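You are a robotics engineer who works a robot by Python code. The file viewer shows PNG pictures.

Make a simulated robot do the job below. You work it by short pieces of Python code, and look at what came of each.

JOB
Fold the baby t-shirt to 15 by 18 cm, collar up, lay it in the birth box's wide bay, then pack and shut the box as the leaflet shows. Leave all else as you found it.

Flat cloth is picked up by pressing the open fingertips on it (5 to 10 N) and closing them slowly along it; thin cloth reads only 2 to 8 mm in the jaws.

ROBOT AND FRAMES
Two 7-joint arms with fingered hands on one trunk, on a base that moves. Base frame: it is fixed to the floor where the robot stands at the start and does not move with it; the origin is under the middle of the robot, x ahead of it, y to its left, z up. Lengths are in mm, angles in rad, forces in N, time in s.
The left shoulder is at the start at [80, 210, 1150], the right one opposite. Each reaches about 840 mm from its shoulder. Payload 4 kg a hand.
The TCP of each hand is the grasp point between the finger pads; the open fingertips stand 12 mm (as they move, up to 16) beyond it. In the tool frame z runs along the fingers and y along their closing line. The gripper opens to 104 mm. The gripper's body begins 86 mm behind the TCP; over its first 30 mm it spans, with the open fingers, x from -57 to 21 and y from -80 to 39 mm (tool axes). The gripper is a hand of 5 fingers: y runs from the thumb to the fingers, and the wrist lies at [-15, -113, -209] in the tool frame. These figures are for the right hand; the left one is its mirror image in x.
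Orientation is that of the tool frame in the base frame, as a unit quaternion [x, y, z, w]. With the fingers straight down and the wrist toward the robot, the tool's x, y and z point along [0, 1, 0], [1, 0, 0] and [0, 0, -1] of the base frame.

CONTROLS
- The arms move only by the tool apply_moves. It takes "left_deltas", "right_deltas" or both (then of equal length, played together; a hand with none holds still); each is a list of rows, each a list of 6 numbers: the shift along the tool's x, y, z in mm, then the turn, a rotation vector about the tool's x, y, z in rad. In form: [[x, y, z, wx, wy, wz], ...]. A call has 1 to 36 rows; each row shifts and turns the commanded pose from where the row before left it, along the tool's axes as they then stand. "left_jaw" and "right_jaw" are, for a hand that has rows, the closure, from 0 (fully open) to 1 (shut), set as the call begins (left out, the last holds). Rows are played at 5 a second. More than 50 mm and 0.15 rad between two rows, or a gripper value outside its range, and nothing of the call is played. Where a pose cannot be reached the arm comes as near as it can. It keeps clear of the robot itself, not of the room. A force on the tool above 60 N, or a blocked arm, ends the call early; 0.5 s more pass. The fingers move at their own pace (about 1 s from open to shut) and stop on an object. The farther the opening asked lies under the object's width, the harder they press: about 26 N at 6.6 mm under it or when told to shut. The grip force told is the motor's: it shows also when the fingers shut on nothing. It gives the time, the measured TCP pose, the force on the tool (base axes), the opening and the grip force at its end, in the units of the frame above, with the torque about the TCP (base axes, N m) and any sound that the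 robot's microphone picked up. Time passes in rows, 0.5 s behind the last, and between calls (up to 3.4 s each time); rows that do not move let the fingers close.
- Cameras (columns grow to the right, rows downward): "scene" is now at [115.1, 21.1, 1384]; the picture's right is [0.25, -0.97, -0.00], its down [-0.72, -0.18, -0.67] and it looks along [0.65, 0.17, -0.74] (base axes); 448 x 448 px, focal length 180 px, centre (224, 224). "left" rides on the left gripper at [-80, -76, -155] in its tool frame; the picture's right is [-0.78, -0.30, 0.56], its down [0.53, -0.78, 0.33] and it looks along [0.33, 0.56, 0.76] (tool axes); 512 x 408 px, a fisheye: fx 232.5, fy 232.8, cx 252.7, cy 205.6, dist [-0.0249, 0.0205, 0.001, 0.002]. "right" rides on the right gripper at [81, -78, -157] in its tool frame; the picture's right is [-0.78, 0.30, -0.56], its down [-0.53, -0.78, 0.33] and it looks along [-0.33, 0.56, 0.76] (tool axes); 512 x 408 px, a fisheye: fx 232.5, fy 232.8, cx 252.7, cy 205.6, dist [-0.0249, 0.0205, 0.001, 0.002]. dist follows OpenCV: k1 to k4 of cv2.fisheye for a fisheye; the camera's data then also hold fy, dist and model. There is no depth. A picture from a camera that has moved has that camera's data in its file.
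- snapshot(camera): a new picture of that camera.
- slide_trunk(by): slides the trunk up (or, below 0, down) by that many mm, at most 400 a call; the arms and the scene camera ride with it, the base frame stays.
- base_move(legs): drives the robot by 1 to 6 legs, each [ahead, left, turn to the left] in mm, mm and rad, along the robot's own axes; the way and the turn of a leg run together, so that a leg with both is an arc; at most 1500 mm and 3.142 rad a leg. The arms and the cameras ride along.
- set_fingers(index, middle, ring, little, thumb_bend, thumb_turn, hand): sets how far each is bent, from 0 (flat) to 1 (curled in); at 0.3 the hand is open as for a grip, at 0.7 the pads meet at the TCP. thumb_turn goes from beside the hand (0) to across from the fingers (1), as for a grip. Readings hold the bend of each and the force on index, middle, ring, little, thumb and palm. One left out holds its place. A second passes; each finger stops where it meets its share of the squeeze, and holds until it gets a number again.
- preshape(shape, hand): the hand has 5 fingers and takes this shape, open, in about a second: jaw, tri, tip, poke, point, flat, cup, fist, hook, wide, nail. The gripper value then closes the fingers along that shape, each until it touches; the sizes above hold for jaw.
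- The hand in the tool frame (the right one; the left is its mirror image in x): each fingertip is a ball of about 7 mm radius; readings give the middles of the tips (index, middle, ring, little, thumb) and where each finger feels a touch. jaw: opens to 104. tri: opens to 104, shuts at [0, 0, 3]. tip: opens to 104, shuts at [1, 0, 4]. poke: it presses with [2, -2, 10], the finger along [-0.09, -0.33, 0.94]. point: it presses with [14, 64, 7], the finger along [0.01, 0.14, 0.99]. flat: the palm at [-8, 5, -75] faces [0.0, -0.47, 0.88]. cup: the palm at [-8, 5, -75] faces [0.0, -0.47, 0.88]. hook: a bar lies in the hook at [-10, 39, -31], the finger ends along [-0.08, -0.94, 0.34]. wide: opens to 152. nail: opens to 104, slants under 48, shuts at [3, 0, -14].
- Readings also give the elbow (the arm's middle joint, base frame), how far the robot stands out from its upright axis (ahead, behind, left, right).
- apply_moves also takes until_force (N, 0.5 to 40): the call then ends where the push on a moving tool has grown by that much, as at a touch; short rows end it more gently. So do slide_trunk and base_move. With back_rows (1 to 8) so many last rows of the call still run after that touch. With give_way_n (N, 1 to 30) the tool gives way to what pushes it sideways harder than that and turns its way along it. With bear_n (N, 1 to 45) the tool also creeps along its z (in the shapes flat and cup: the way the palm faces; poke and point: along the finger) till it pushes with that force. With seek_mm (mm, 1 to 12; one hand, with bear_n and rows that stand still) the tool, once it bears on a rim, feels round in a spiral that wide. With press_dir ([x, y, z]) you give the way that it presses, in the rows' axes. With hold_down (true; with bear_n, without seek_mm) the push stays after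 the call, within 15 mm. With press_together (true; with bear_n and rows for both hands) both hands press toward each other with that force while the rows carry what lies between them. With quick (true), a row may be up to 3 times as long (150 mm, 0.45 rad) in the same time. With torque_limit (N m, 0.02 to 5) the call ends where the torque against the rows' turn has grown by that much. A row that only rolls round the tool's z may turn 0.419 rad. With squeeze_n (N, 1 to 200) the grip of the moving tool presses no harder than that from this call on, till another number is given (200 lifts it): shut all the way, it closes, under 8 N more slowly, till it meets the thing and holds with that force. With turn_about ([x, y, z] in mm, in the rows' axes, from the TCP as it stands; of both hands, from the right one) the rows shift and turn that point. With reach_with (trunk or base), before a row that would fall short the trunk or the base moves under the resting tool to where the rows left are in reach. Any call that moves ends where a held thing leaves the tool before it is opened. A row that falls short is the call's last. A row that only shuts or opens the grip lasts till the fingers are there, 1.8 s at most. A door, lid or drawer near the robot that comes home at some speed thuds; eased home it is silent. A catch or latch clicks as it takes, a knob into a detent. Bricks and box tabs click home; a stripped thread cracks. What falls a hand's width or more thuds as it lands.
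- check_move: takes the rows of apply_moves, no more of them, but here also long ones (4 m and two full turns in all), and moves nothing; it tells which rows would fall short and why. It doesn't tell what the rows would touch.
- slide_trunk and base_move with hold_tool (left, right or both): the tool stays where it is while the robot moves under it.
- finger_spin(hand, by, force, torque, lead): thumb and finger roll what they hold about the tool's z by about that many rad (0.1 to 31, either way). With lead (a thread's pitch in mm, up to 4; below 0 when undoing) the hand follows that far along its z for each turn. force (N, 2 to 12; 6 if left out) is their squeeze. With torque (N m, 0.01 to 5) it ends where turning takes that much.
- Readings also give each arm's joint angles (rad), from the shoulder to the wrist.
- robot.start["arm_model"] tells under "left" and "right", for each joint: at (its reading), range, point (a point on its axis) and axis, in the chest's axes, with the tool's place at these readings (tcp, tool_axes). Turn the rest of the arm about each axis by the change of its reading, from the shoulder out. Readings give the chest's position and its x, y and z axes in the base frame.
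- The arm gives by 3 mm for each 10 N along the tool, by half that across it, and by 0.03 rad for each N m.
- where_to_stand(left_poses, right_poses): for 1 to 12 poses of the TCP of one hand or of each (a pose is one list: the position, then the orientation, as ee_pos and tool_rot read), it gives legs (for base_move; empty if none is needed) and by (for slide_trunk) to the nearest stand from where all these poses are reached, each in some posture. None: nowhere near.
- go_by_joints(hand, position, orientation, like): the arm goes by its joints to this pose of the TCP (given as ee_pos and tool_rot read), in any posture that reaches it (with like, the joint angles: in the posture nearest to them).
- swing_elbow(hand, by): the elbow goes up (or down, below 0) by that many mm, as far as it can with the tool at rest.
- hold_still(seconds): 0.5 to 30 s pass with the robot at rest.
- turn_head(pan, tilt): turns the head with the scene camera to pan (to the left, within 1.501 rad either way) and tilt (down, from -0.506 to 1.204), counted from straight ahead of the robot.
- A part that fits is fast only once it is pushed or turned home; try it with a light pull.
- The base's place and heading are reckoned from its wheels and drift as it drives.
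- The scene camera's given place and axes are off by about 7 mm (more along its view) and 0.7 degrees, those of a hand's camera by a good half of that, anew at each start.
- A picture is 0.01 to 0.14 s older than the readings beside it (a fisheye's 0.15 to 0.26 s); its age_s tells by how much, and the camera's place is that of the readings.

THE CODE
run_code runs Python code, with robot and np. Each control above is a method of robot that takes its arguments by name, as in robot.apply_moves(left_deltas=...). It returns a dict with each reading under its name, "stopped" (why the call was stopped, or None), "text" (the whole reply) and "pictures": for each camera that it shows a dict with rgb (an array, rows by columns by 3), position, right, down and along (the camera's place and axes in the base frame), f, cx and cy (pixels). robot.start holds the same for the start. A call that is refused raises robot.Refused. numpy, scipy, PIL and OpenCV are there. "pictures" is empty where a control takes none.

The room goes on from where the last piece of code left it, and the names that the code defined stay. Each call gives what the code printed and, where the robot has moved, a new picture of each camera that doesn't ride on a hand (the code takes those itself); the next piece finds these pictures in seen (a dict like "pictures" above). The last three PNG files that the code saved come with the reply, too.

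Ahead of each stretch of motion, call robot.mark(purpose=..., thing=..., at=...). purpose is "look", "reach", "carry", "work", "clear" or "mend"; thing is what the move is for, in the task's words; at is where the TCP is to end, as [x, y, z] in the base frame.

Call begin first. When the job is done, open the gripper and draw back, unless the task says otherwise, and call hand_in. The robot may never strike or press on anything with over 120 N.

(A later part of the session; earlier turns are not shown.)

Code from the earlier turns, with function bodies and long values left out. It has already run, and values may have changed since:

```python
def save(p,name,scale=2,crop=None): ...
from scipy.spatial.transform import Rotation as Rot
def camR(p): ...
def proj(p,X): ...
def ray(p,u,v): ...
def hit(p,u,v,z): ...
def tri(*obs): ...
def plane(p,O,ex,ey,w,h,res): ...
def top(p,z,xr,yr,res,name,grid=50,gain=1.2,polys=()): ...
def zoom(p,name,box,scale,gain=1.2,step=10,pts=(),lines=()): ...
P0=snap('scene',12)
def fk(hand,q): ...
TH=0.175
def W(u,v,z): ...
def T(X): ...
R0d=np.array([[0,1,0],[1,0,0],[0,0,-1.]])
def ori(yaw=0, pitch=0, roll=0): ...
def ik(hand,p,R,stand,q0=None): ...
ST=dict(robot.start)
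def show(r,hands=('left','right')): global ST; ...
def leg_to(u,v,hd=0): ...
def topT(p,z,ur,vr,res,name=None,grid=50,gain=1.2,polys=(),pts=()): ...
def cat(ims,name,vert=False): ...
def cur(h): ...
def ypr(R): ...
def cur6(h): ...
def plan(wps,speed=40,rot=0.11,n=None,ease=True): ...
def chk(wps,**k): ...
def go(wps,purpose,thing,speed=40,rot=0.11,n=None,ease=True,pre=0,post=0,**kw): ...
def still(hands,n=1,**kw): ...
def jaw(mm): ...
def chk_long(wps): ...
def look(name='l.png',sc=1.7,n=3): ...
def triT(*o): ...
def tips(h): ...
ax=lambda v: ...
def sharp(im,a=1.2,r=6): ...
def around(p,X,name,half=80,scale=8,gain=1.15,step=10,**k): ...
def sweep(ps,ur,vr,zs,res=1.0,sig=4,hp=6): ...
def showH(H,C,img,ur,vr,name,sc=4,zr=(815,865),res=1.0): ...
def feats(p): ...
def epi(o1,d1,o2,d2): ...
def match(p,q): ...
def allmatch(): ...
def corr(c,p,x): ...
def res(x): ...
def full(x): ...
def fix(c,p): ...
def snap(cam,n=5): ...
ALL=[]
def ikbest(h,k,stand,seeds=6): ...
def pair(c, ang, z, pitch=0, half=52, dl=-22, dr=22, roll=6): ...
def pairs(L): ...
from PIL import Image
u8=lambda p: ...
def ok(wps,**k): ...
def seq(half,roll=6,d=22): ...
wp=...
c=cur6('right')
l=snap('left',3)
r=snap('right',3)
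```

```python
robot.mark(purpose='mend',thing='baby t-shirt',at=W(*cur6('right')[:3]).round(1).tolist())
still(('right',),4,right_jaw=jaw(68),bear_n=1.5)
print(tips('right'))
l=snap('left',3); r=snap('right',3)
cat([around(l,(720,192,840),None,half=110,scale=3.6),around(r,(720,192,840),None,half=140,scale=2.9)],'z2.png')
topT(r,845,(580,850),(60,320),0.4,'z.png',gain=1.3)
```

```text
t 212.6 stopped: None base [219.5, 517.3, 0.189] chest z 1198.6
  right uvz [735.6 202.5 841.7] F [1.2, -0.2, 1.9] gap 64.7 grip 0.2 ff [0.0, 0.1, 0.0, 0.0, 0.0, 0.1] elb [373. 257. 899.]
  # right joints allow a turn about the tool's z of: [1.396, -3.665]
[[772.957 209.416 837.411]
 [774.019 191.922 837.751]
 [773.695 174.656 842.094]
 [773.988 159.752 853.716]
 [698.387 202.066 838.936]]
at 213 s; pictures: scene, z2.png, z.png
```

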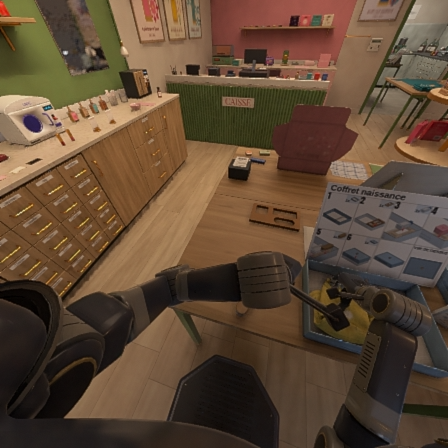

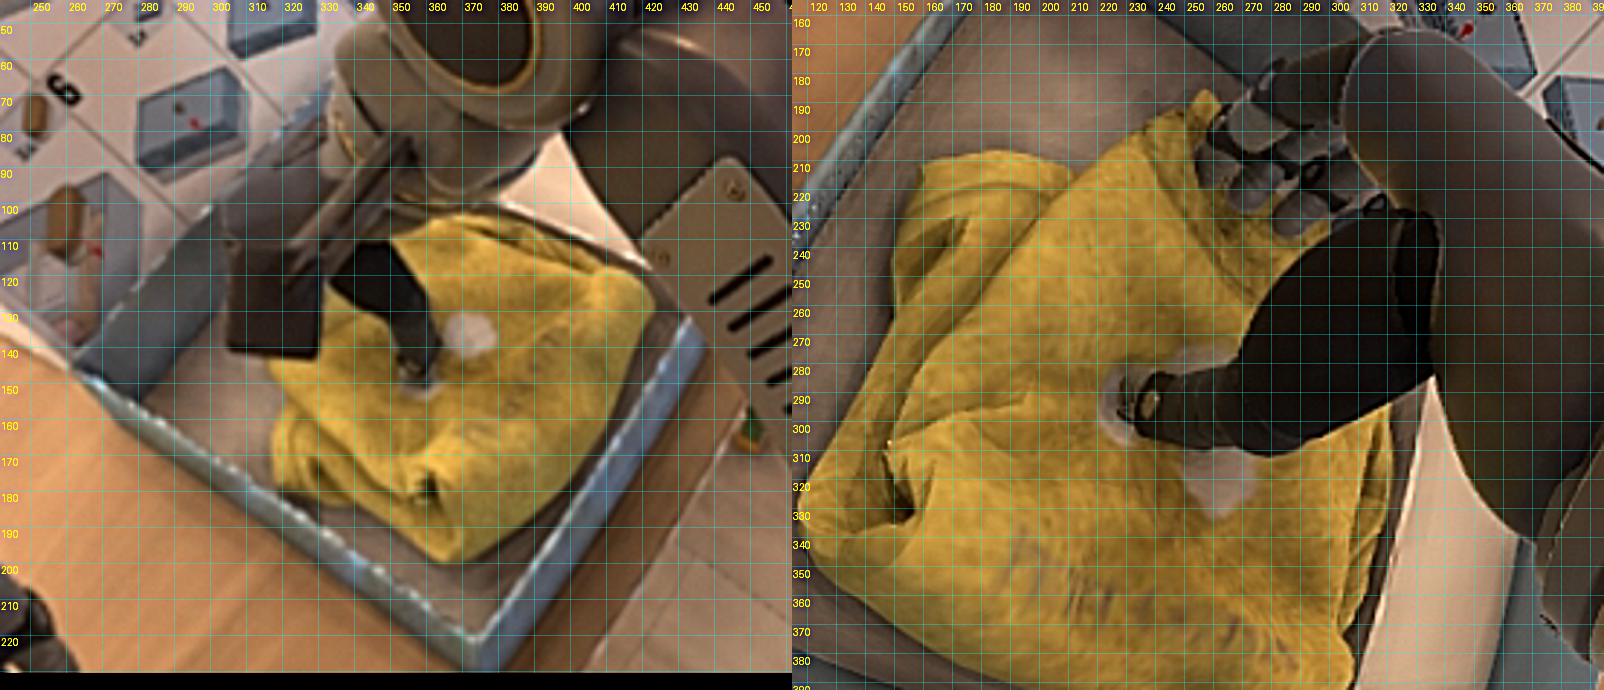

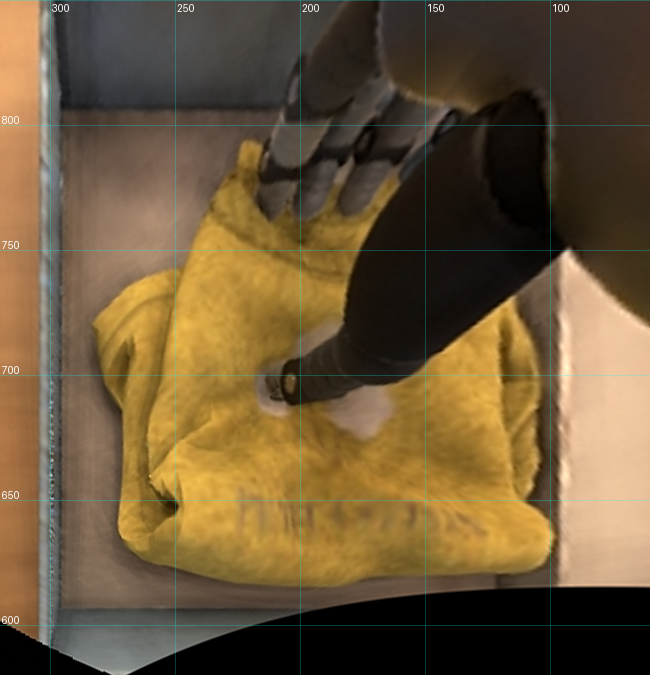

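```python
c=cur6('right')
wp={'right':[[c[0],c[1],872,0,0,0],[715,170,925,5,0,0],[690,135,975,12,0,0]]}
if ok(wp,speed=25):
    go(wp,'clear','baby t-shirt',speed=25,post=1)
s=snap('scene',5); l=snap('left',5); r=snap('right',5)
cat([around(l,(710,192,840),None,half=90,scale=4.4),around(r,(710,192,840),None,half=100,scale=4)],'z2.png')
cat([topT(p,835,(580,850),(60,320),0.45,gain=1.3) for p in (s,l,r)],'z.png')
```

```text
8 rows: ok
t 215.3 stopped: None base [219.5, 517.3, 0.189] chest z 1198.6
  right uvz [688.8 134.2 975.2] F [-0.1, 0.1, -0.3] gap 68.4 grip 0.0 ff [0.0, 0.0, 0.0, 0.0, 0.0, 0.1] elb [397. 107. 946.]
  # right joints allow a turn about the tool's z of: [0.873, -3.316]
    right ypr [11.9  0.4  0. ] q [ 1.45  0.6  -0.83  2.14  0.91 -1.81 -0.22]
at 215 s; pictures: scene, z2.png, z.png
```

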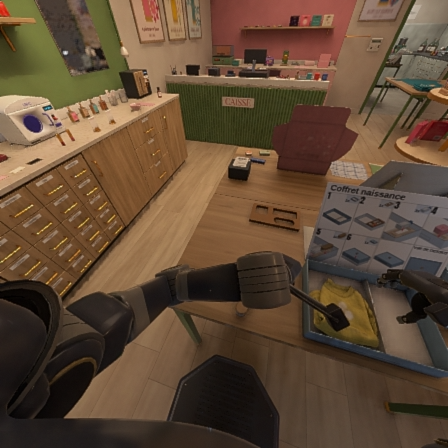

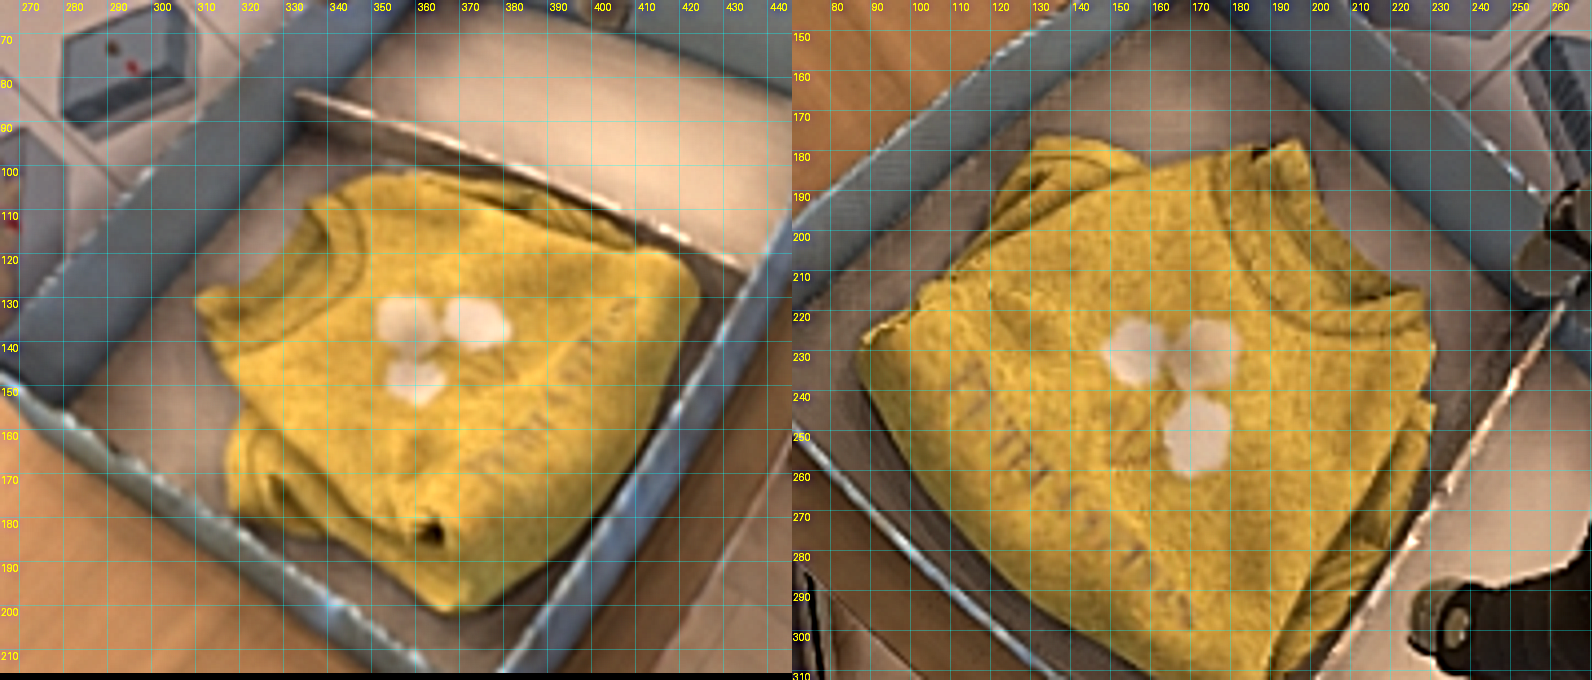

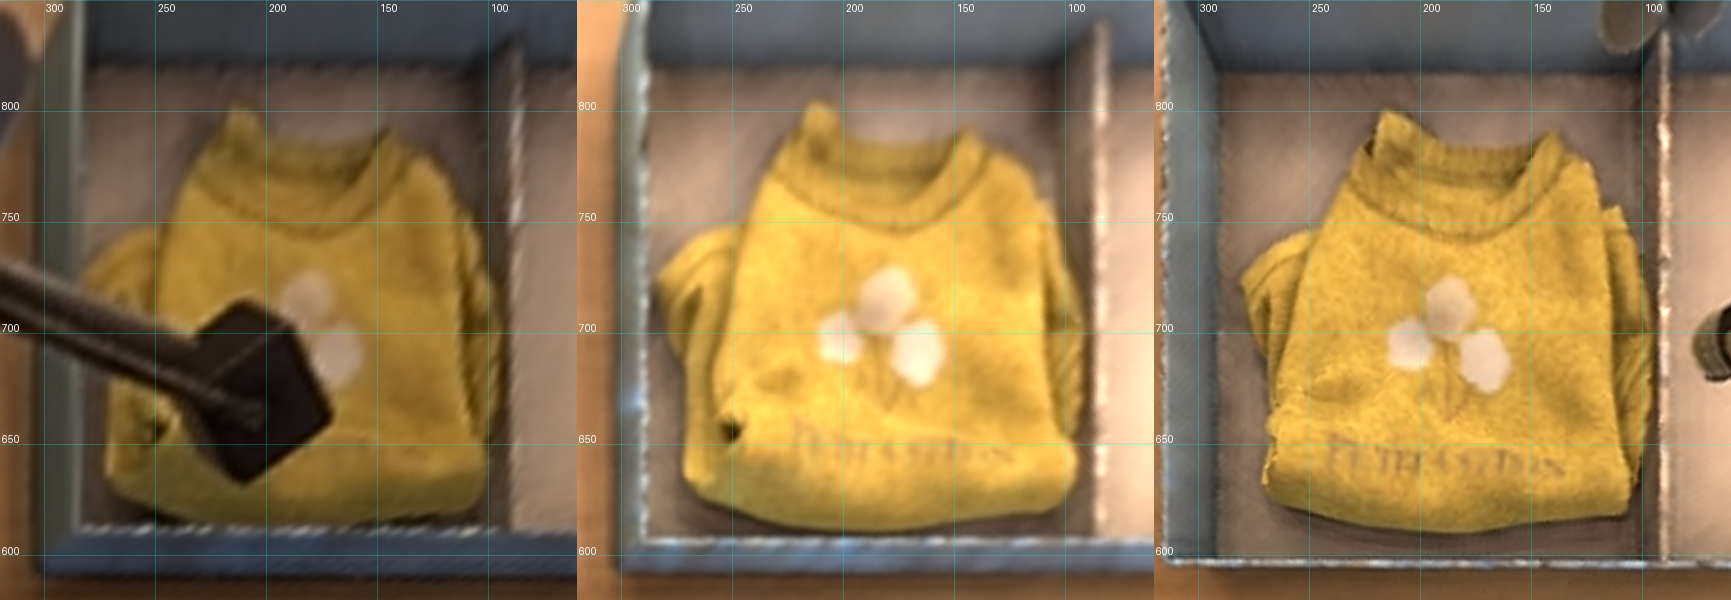

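```python
l2,r2,s2=l,r,s
print('corner',triT((l,317.5,178),(r,131,177)), triT((l,366,202),(r,88,228)), 'collar',triT((l,309.5,130),(r,197,178)))
robot.mark(purpose='mend',thing='baby t-shirt',at=W(*cur6('right')[:3]).round(1).tolist())
show(robot.preshape(shape='flat',hand='right'),hands=['right'])
p,R=cur('right'); tt=(np.array(ST['right_fingertips'])-p)@R; print(tt.round(1), ST['right_bend'])
FLAT=tt
r=snap('right',1); Image.fromarray(u8(r)).resize((1024,816)).save('z.png')
```

```text
corner (array([725.9, 283.6, 832.6]), [1.1, 1.3]) (array([633.7, 271.7, 834.8]), [1.4, 1.8]) collar (array([798.6, 215.7, 840.3]), [1.0, 1.3])
t 216.2 stopped: None base [219.5, 517.3, 0.189] chest z 1200.1
  right uvz [688.7 134.2 975.1] F [0.8, 0.1, -1.1] gap 95.9 grip 0.0 ff [0.0, 0.0, 0.0, 0.1, 0.0, 0.0] elb [397. 107. 946.]
[[  90.7 -662.9  991.3]
 [ 110.3 -679.1  988.7]
 [ 107.9 -702.5  990. ]
 [  95.8 -730.7 1003.1]
 [  43.1 -644.  1017.5]] [0.04, 0.0, 0.04, 0.05, 0.34, 0.06]
at 216 s; pictures: scene, z.png
```

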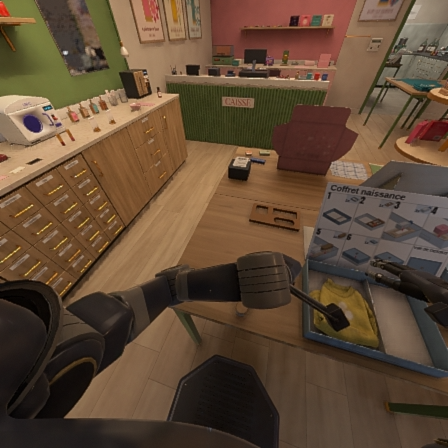

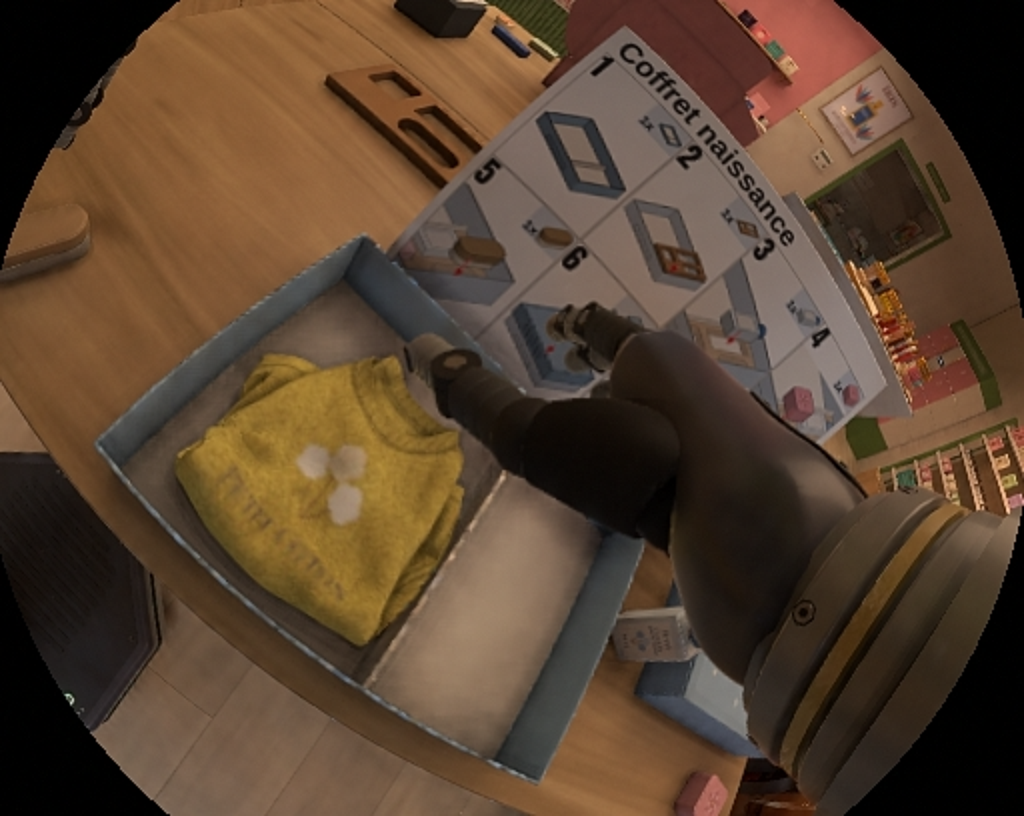

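```python
FLAT=np.array(ST['right_fingertips']); print(FLAT)
def pose_for(pt,ypr,loc):
    R=ori(*ypr); return [*T(W(*pt)-R@np.array(loc,float)),*ypr]
for pitch in (-35,-45,-55):
  for roll in (0,-4):
    k=pose_for((695,286,833),(90,pitch,roll),FLAT[1]); R=ori(*k[3:]); p=W(*k[:3])
    print(pitch,roll,np.round(k),'tips',np.array([T(p+R@t) for t in FLAT]).round().tolist(),'wrist',T(p+R@[-15,-113,-209]).round(),'cam',T(p+R@[81,-78,-157]).round())
    q=ik('right',p,R,(306,471,1,1200),ST['right_joint angles']); print('     ',round(q[1],1),round(q[2],2),q[0].round(2),T(q[3]).round())
```

```text
[[ 10.9  92.6 -20.1]
 [-11.4 104.7 -17.5]
 [-32.2  93.8 -19. ]
 [-53.8  72.  -32.3]
 [ 46.4  55.6 -46.2]]
-35 0 [684. 190. 879.  90. -35.   0.] tips [[673.0, 278.0, 842.0], [695.0, 286.0, 833.0], [716.0, 278.0, 840.0], [737.0, 268.0, 864.0], [637.0, 262.0, 885.0]] wrist [ 699.  218. 1115.] cam [ 603.  216. 1052.]
      0.0 0.38 [ 1.14  1.17 -1.61  1.86  1.2  -1.62 -0.84] [ 489.    4. 1085.]
-35 -4 [685. 190. 878.  90. -35.  -4.] tips [[673.0, 277.0, 841.0], [695.0, 286.0, 833.0], [716.0, 279.0, 842.0], [736.0, 269.0, 866.0], [635.0, 260.0, 881.0]] wrist [ 685.  217. 1115.] cam [ 593.  212. 1047.]
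      0.0 0.41 [ 1.18  1.15 -1.62  1.91  1.15 -1.6  -0.87] [ 478.    3. 1079.]
-45 0 [684. 200. 895.  90. -45.   0.] tips [[673.0, 279.0, 843.0], [695.0, 286.0, 833.0], [716.0, 279.0, 842.0], [737.0, 273.0, 867.0], [637.0, 272.0, 888.0]] wrist [ 699.  267. 1122.] cam [ 603.  255. 1061.]
      0.0 0.57 [ 0.93  1.53 -1.85  1.88  1.37 -1.44 -0.57] [ 555.   13. 1194.]
-45 -4 [685. 199. 894.  90. -45.  -4.] tips [[673.0, 278.0, 842.0], [695.0, 286.0, 833.0], [716.0, 280.0, 843.0], [736.0, 275.0, 869.0], [635.0, 269.0, 885.0]] wrist [ 685.  267. 1122.] cam [ 593.  251. 1056.]
      0.0 0.5 [ 0.98  1.43 -1.79  1.93  1.24 -1.51 -0.61] [ 541.    7. 1162.]
-55 0 [684. 212. 909.  90. -55.   0.] tips [[673.0, 281.0, 844.0], [695.0, 286.0, 833.0], [716.0, 281.0, 843.0], [737.0, 279.0, 868.0], [637.0, 281.0, 890.0]] wrist [ 699.  318. 1121.] cam [ 603.  295. 1063.]
      0.0 0.5 [ 0.73  1.62 -1.92  1.86  1.39 -1.51 -0.4 ] [ 601.   52. 1223.]
-55 -4 [685. 211. 908.  90. -55.  -4.] tips [[673.0, 280.0, 844.0], [695.0, 286.0, 833.0], [716.0, 282.0, 844.0], [736.0, 282.0, 870.0], [635.0, 278.0, 887.0]] wrist [ 685.  318. 1121.] cam [ 593.  290. 1059.]
      0.0 0.49 [ 0.76  1.6  -1.91  1.91  1.32 -1.52 -0.41] [ 596.   46. 1216.]
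at 216 s; pictures: none, as the robot has not moved
```

```python
ypr=(90,-42,2)
K=lambda u,v,z,y=ypr:pose_for((u,v,z),y,FLAT[1])
wp={'right':[pose_for((765,230,950),(48,-18,1),FLAT[1]),K(715,278,900,(85,-39,2)),K(712,285,865),K(712,285.5,848)]}
if ok(wp,speed=25):
    go(wp,'mend','baby t-shirt',speed=25)
print(tips('right'))
l=snap('left',3); r=snap('right',3)
cat([around(l,(710,230,840),None,half=90,scale=4.4),around(r,(710,230,840),None,half=130,scale=3)],'z2.png')
```

```text
Traceback (most recent call last):
  File "code100", line 4, in <module>
    if ok(wp,speed=25):
       ~~^^^^^^^^^^^^^
  File "code83", line 2, in ok
    rows,poses=plan(wps,**k); t=robot.check_move(**rows)['text']; good='fall short' not in t
               ~~~~^^^^^^^^^
  File "code10", line 11, in plan
    A={h:np.array([cur6(h)]+[list(w) for w in ws],float) for h,ws in wps.items()}
                   ~~~~^^^
  File "code10", line 8, in cur6
    p,R=cur(h); return np.r_[T(p),ypr(R)]
                                  ~~~^^^
TypeError: 'tuple' object is not callable
at 216 s; pictures: none, as the robot has not moved
```

```python
def ypr(R):
    a=Rot.from_matrix(R@R0d.T).as_euler('ZYX',degrees=True); return np.array([(a[0]-np.degrees(TH)+180)%360-180,-a[1],a[2]])
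print(ypr(ori(12,20,-5)),cur6('right'))
import types
used=set()
def names(c):
    o=set(c.co_names)
    for k_ in c.co_consts:
        if isinstance(k_,types.CodeType): o|=names(k_)
    return o
for n_,f_ in list(globals().items()):
    if isinstance(f_,types.FunctionType) and f_.__globals__ is globals(): used|=names(f_.__code__)
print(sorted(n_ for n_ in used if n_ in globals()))
```

```text
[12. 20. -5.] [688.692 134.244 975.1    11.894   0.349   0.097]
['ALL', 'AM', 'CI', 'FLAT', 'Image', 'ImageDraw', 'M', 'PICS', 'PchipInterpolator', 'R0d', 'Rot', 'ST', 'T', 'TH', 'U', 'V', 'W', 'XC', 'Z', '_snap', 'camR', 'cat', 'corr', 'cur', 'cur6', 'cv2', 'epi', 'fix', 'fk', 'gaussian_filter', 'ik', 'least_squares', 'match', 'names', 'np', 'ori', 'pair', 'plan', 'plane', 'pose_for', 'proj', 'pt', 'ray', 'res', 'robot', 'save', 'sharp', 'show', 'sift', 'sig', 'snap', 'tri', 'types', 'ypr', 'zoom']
at 216 s; pictures: none, as the robot has not moved
```

```python
KF=lambda u,v,z,y=(90,-42,2):pose_for((u,v,z),y,FLAT[1])
wp={'right':[pose_for((765,230,950),(48,-18,1),FLAT[1]),KF(715,278,900,(85,-39,2)),KF(712,285,868),KF(712,285.5,850)]}
if ok(wp,speed=25):
    go(wp,'mend','baby t-shirt',speed=25)
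print(tips('right'))
l=snap('left',3); r=snap('right',3)
cat([around(l,(710,230,840),None,half=90,scale=4.4),around(r,(710,230,840),None,half=130,scale=3)],'z2.png')
```

```text
17 rows: ok
t 220.1 stopped: None base [219.5, 517.3, 0.189] chest z 1201.3
  right uvz [702.4 195.2 907.4] F [0.5, -0.6, 0.0] gap 0.2 grip 0.1 ff [0.0, 0.0, 0.0, 0.1, 0.0, 0.0] elb [ 539.   15. 1130.]
  # right joints allow a turn about the tool's z of: [1.571, -2.618]
    right ypr [ 90.6 -41.8   2.3] q [ 0.98  1.33 -1.62  1.81  1.29 -1.67 -0.71]
[[690.929 278.901 861.006]
 [713.172 286.606 851.07 ]
 [735.572 282.902 859.274]
 [758.56  276.272 881.893]
 [663.507 269.464 905.644]]
at 220 s; pictures: scene, z2.png
```

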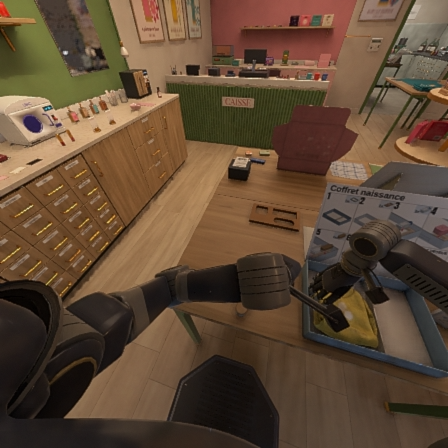

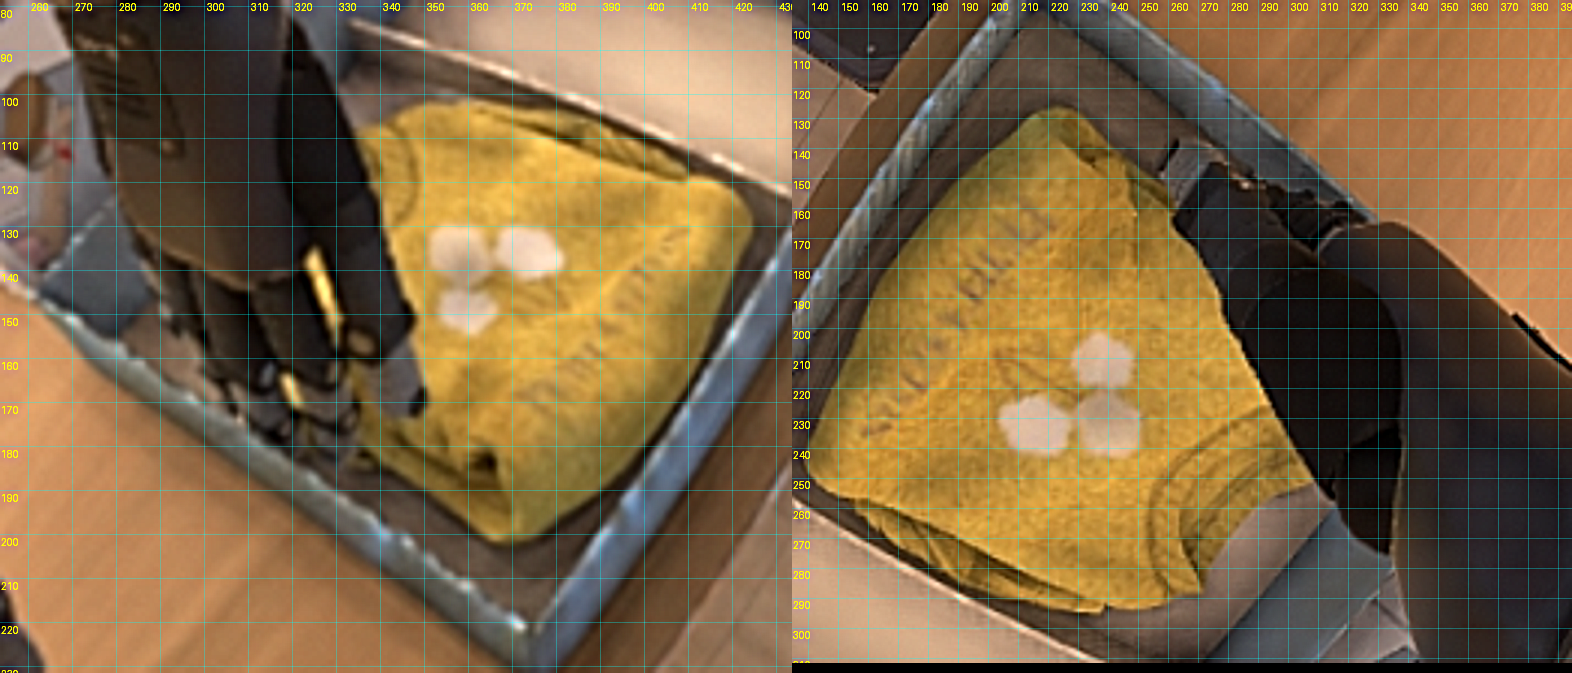

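```python
wp={'right':[KF(711,285.5,836),KF(711,282,832.5),KF(711,257,832.5)]}
go(wp,'mend','baby t-shirt',speed=6,until_force=5)
print(tips('right'))
l=snap('left',3); r=snap('right',3)
cat([around(l,(710,200,840),None,half=90,scale=4.4),around(r,(710,200,840),None,half=130,scale=3)],'z2.png')
topT(r,835,(580,850),(60,320),0.4,'z.png',gain=1.3)
```

```text
t 222.4 stopped: None base [219.5, 517.3, 0.189] chest z 1199.9
  right uvz [697.6 168.5 889.4] F [-0.1, 0.2, 0.9] gap 0.2 grip 0.0 ff [0.0, 0.1, 0.0, 0.1, 0.0, 0.0] elb [ 517.    0. 1129.]
  # right joints allow a turn about the tool's z of: [2.269, -2.793]
    right ypr [ 89.6 -42.    1.7] q [ 1.07  1.32 -1.67  1.81  1.25 -1.61 -0.78]
[[687.31  252.245 842.747]
 [709.707 259.707 832.972]
 [732.003 255.799 841.36 ]
 [754.745 248.989 864.173]
 [659.445 243.173 887.185]]
at 222 s; pictures: scene, z2.png, z.png
```

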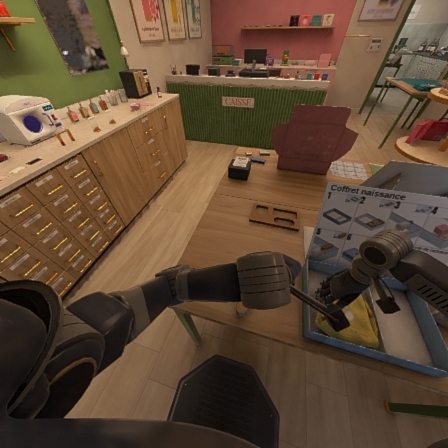

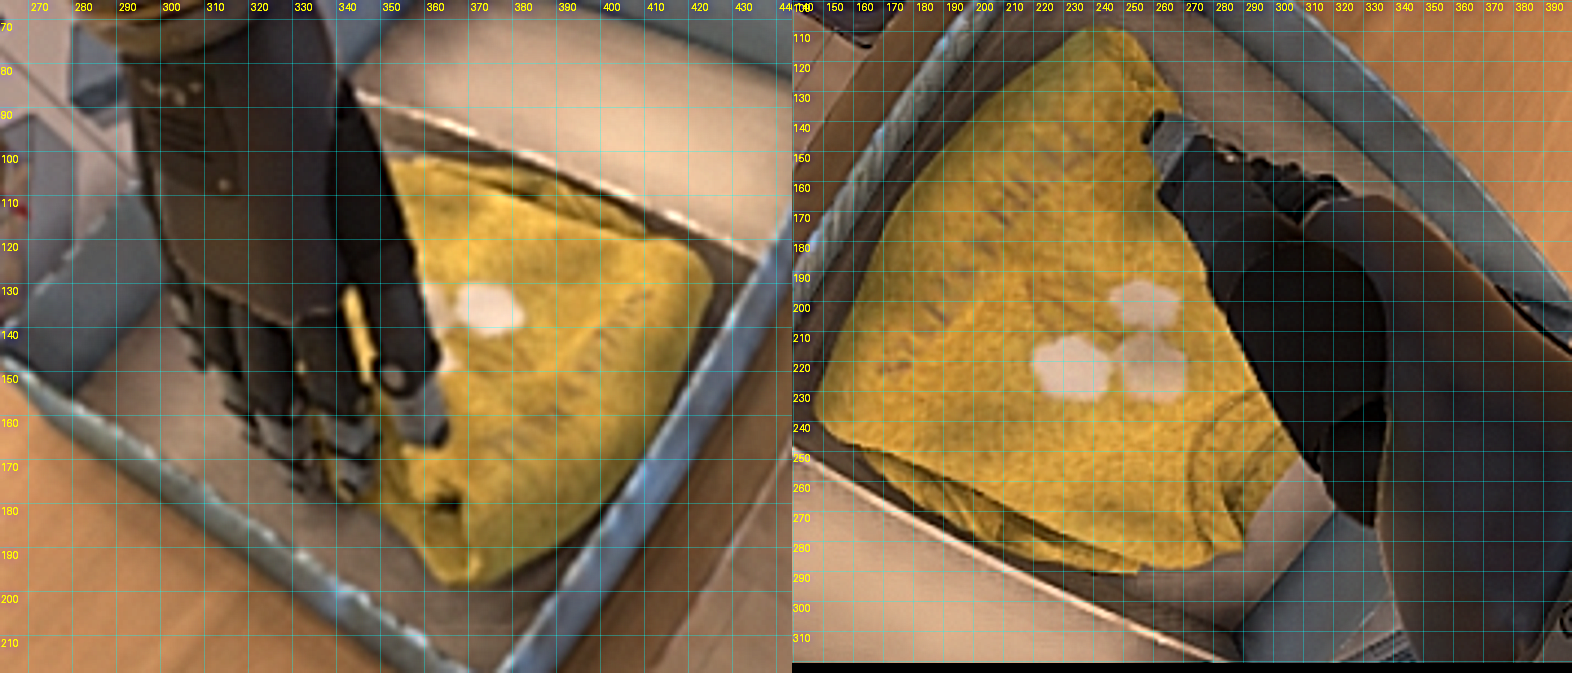

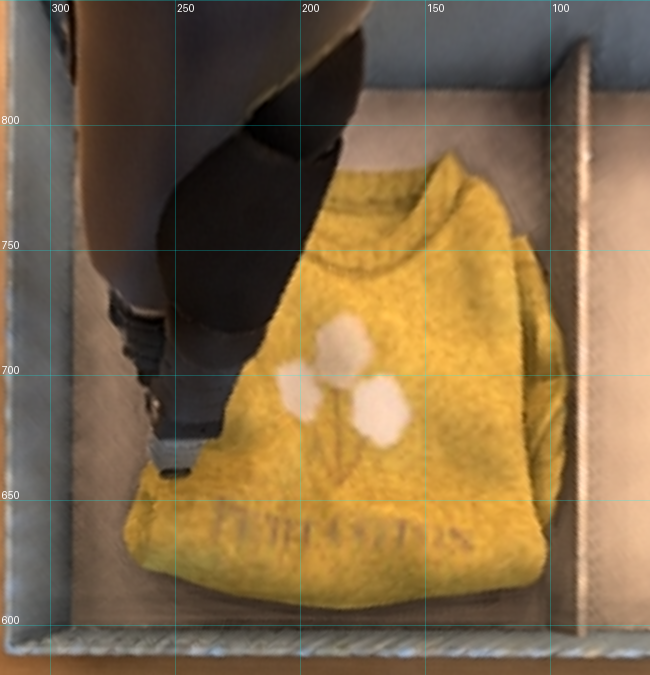

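```python
y2=(90,-45,6)
wp={'right':[KF(710,263,850),KF(690,280,862,(90,-43,4)),KF(655,285,852,y2),KF(650,284,835,y2)]}
if ok(wp,speed=14): go(wp,'mend','baby t-shirt',speed=14)
print(tips('right'))
l=snap('left',3); r=snap('right',3)
cat([around(l,(710,200,840),None,half=90,scale=4.4),around(r,(710,200,840),None,half=130,scale=3)],'z2.png')
cat([topT(p_,835,(580,850),(60,320),0.4,gain=1.3) for p_ in (l,r)],'z.png')
```

```text
9 rows: ok
t 224.4 stopped: None base [219.5, 517.3, 0.189] chest z 1197.1
  right uvz [637.  199.6 898.5] F [-0.2, -0.6, -0.2] gap 0.2 grip 0.1 ff [0.0, 0.1, 0.0, 0.0, 0.0, 0.0] elb [ 524.    6. 1125.]
  # right joints allow a turn about the tool's z of: [1.396, -2.269]
    right ypr [ 90.  -45.3   6. ] q [ 1.04  1.32 -1.71  2.    1.28 -1.71 -0.51]
[[627.815 281.019 847.641]
 [649.938 286.856 836.267]
 [672.474 282.375 843.67 ]
 [696.133 275.787 865.599]
 [602.104 275.778 893.955]]
at 224 s; pictures: scene, z2.png, z.png
```

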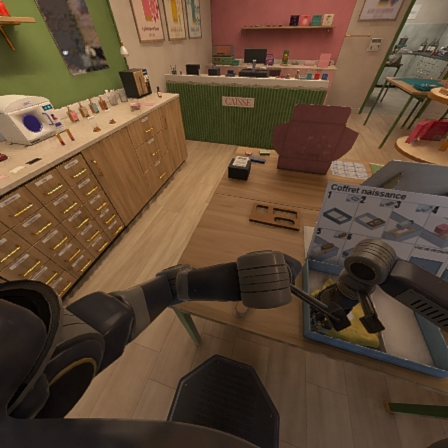

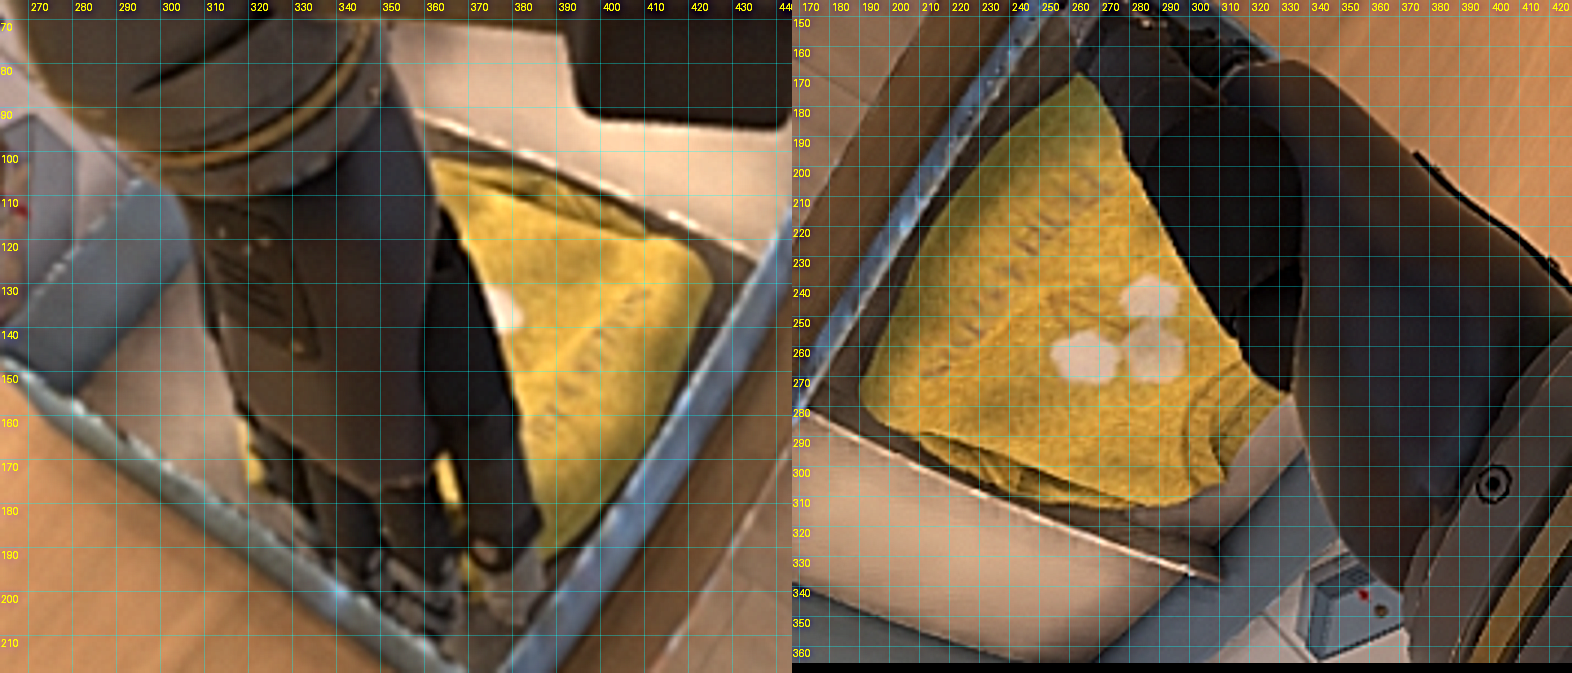

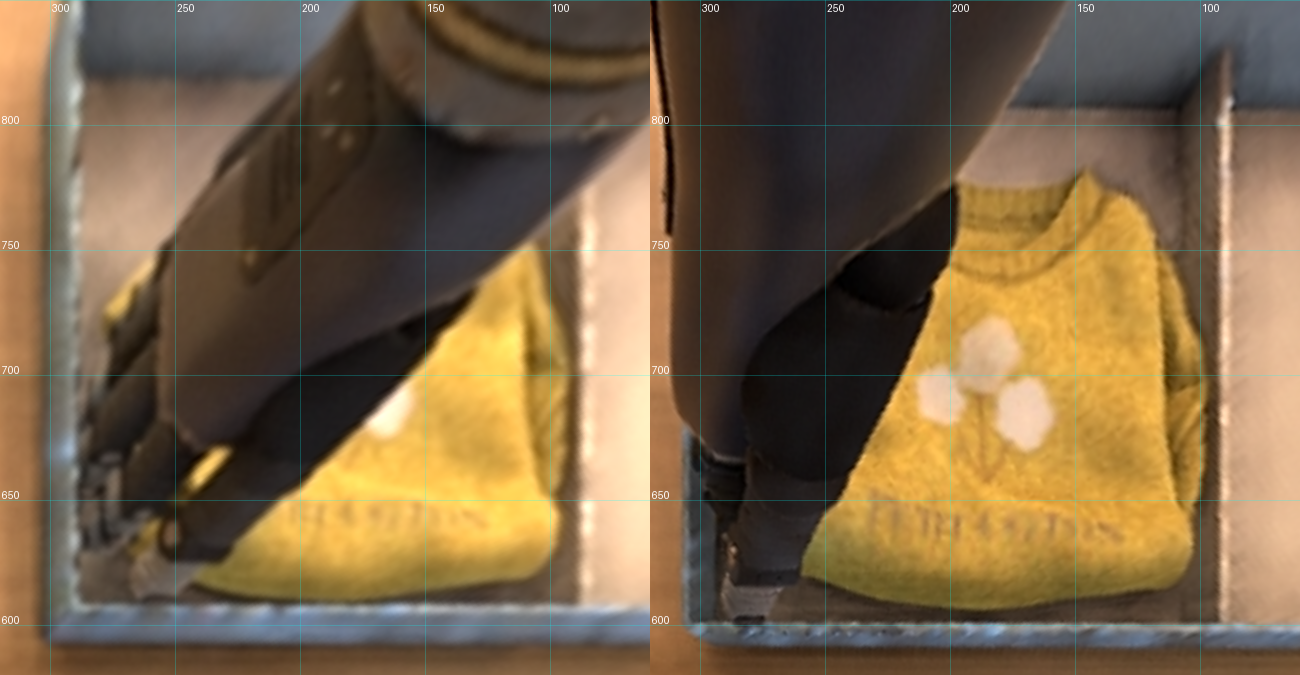

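```python
for i,(c_,p_) in enumerate(ALL[:72]): print(i,c_[0],T(np.array(p_['position'])).round().astype(int).tolist(),end=' | ')
topT(fix('scene',P0),822,(560,1060),(280,780),0.7,'z.png',gain=1.3)
```

```text
0 l [762, 716, 1091] | 1 r [637, 477, 1033] | 2 l [762, 716, 1091] | 3 r [632, 459, 1029] | 4 l [762, 716, 1091] | 5 r [566, 440, 1029] | 6 s [421, 498, 1434] | 7 l [738, 516, 1054] | 8 l [696, 484, 1032] | 9 r [528, 419, 1003] | 10 l [785, 461, 1023] | 11 r [528, 419, 1003] | 12 s [421, 497, 1434] | 13 l [739, 464, 999] | 14 r [580, 424, 985] | 15 s [420, 497, 1433] | 16 l [708, 463, 996] | 17 r [538, 348, 1059] | 18 s [421, 496, 1433] | 19 l [757, 466, 1055] | 20 r [538, 348, 1059] | 21 s [421, 496, 1433] | 22 l [706, 502, 1054] | 23 r [728, 398, 1062] | 24 l [722, 490, 1038] | 25 r [730, 414, 1042] | 26 s [421, 497, 1433] | 27 l [720, 493, 1037] | 28 r [725, 406, 1053] | 29 s [421, 497, 1434] | 30 l [667, 507, 994] | 31 r [665, 398, 1001] | 32 s [420, 497, 1434] | 33 l [749, 525, 1078] | 34 r [561, 363, 1082] | 35 s [421, 496, 1433] | 36 l [745, 441, 1020] | 37 r [601, 317, 1022] | 38 l [752, 464, 1033] | 39 r [595, 331, 1028] | 40 s [421, 496, 1434] | 41 l [755, 708, 1065] | 42 r [599, 536, 1103] | 43 s [422, 498, 1434] | 44 l [756, 778, 969] | 45 r [608, 617, 1017] | 46 s [422, 499, 1433] | 47 l [764, 747, 1084] | 48 r [579, 587, 1078] | 49 s [422, 498, 1434] | 50 l [787, 617, 1043] | 51 r [751, 620, 1044] | 52 s [421, 498, 1433] | 53 l [784, 614, 1006] | 54 r [753, 618, 1006] | 55 l [789, 675, 1100] | 56 r [736, 679, 1099] | 57 l [653, 459, 1208] | 58 r [648, 375, 1213] | 59 s [421, 497, 1433] | 60 s [421, 497, 1433] | 61 l [653, 459, 1208] | 62 r [648, 375, 1213] | 63 s [421, 496, 1433] | 64 l [683, 319, 1215] | 65 r [683, 226, 1215] | 66 s [421, 495, 1434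] | 67 l [705, 234, 1176] | 68 r [701, 142, 1177] | 69 s [420, 495, 1434] | 70 l [568, 209, 1040] | 71 r [570, 176, 1043] |
at 224 s; pictures: z.png
```

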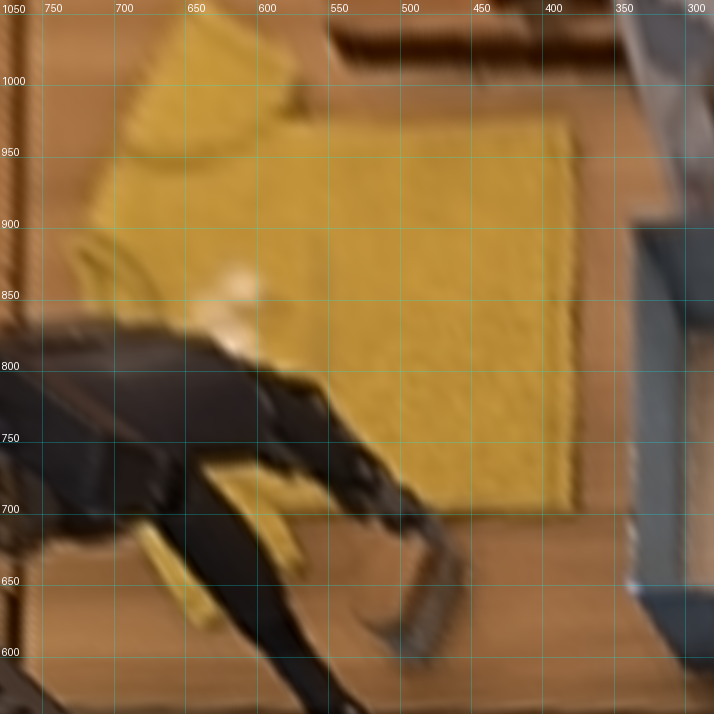

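```python
ims=[np.asarray(topT(fix('scene',ALL[i][1]),830,(640,960),(340,760),0.8,gain=1.3)) for i in (18,21,35,40,46,49)]
Image.fromarray(np.vstack([np.hstack(ims[:3]),np.hstack(ims[3:])])).save('z.png')
ims=[np.asarray(topT(fix({'l':'left','r':'right'}[ALL[i][0][0]],ALL[i][1]),835,(660,960),(380,760),0.5,gain=1.3)) for i in (41,42,47,48)]
Image.fromarray(np.vstack([np.hstack(ims[:2]),np.hstack(ims[2:])])).save('z2.png')
```

```text
at 224 s; pictures: z.png, z2.png
```

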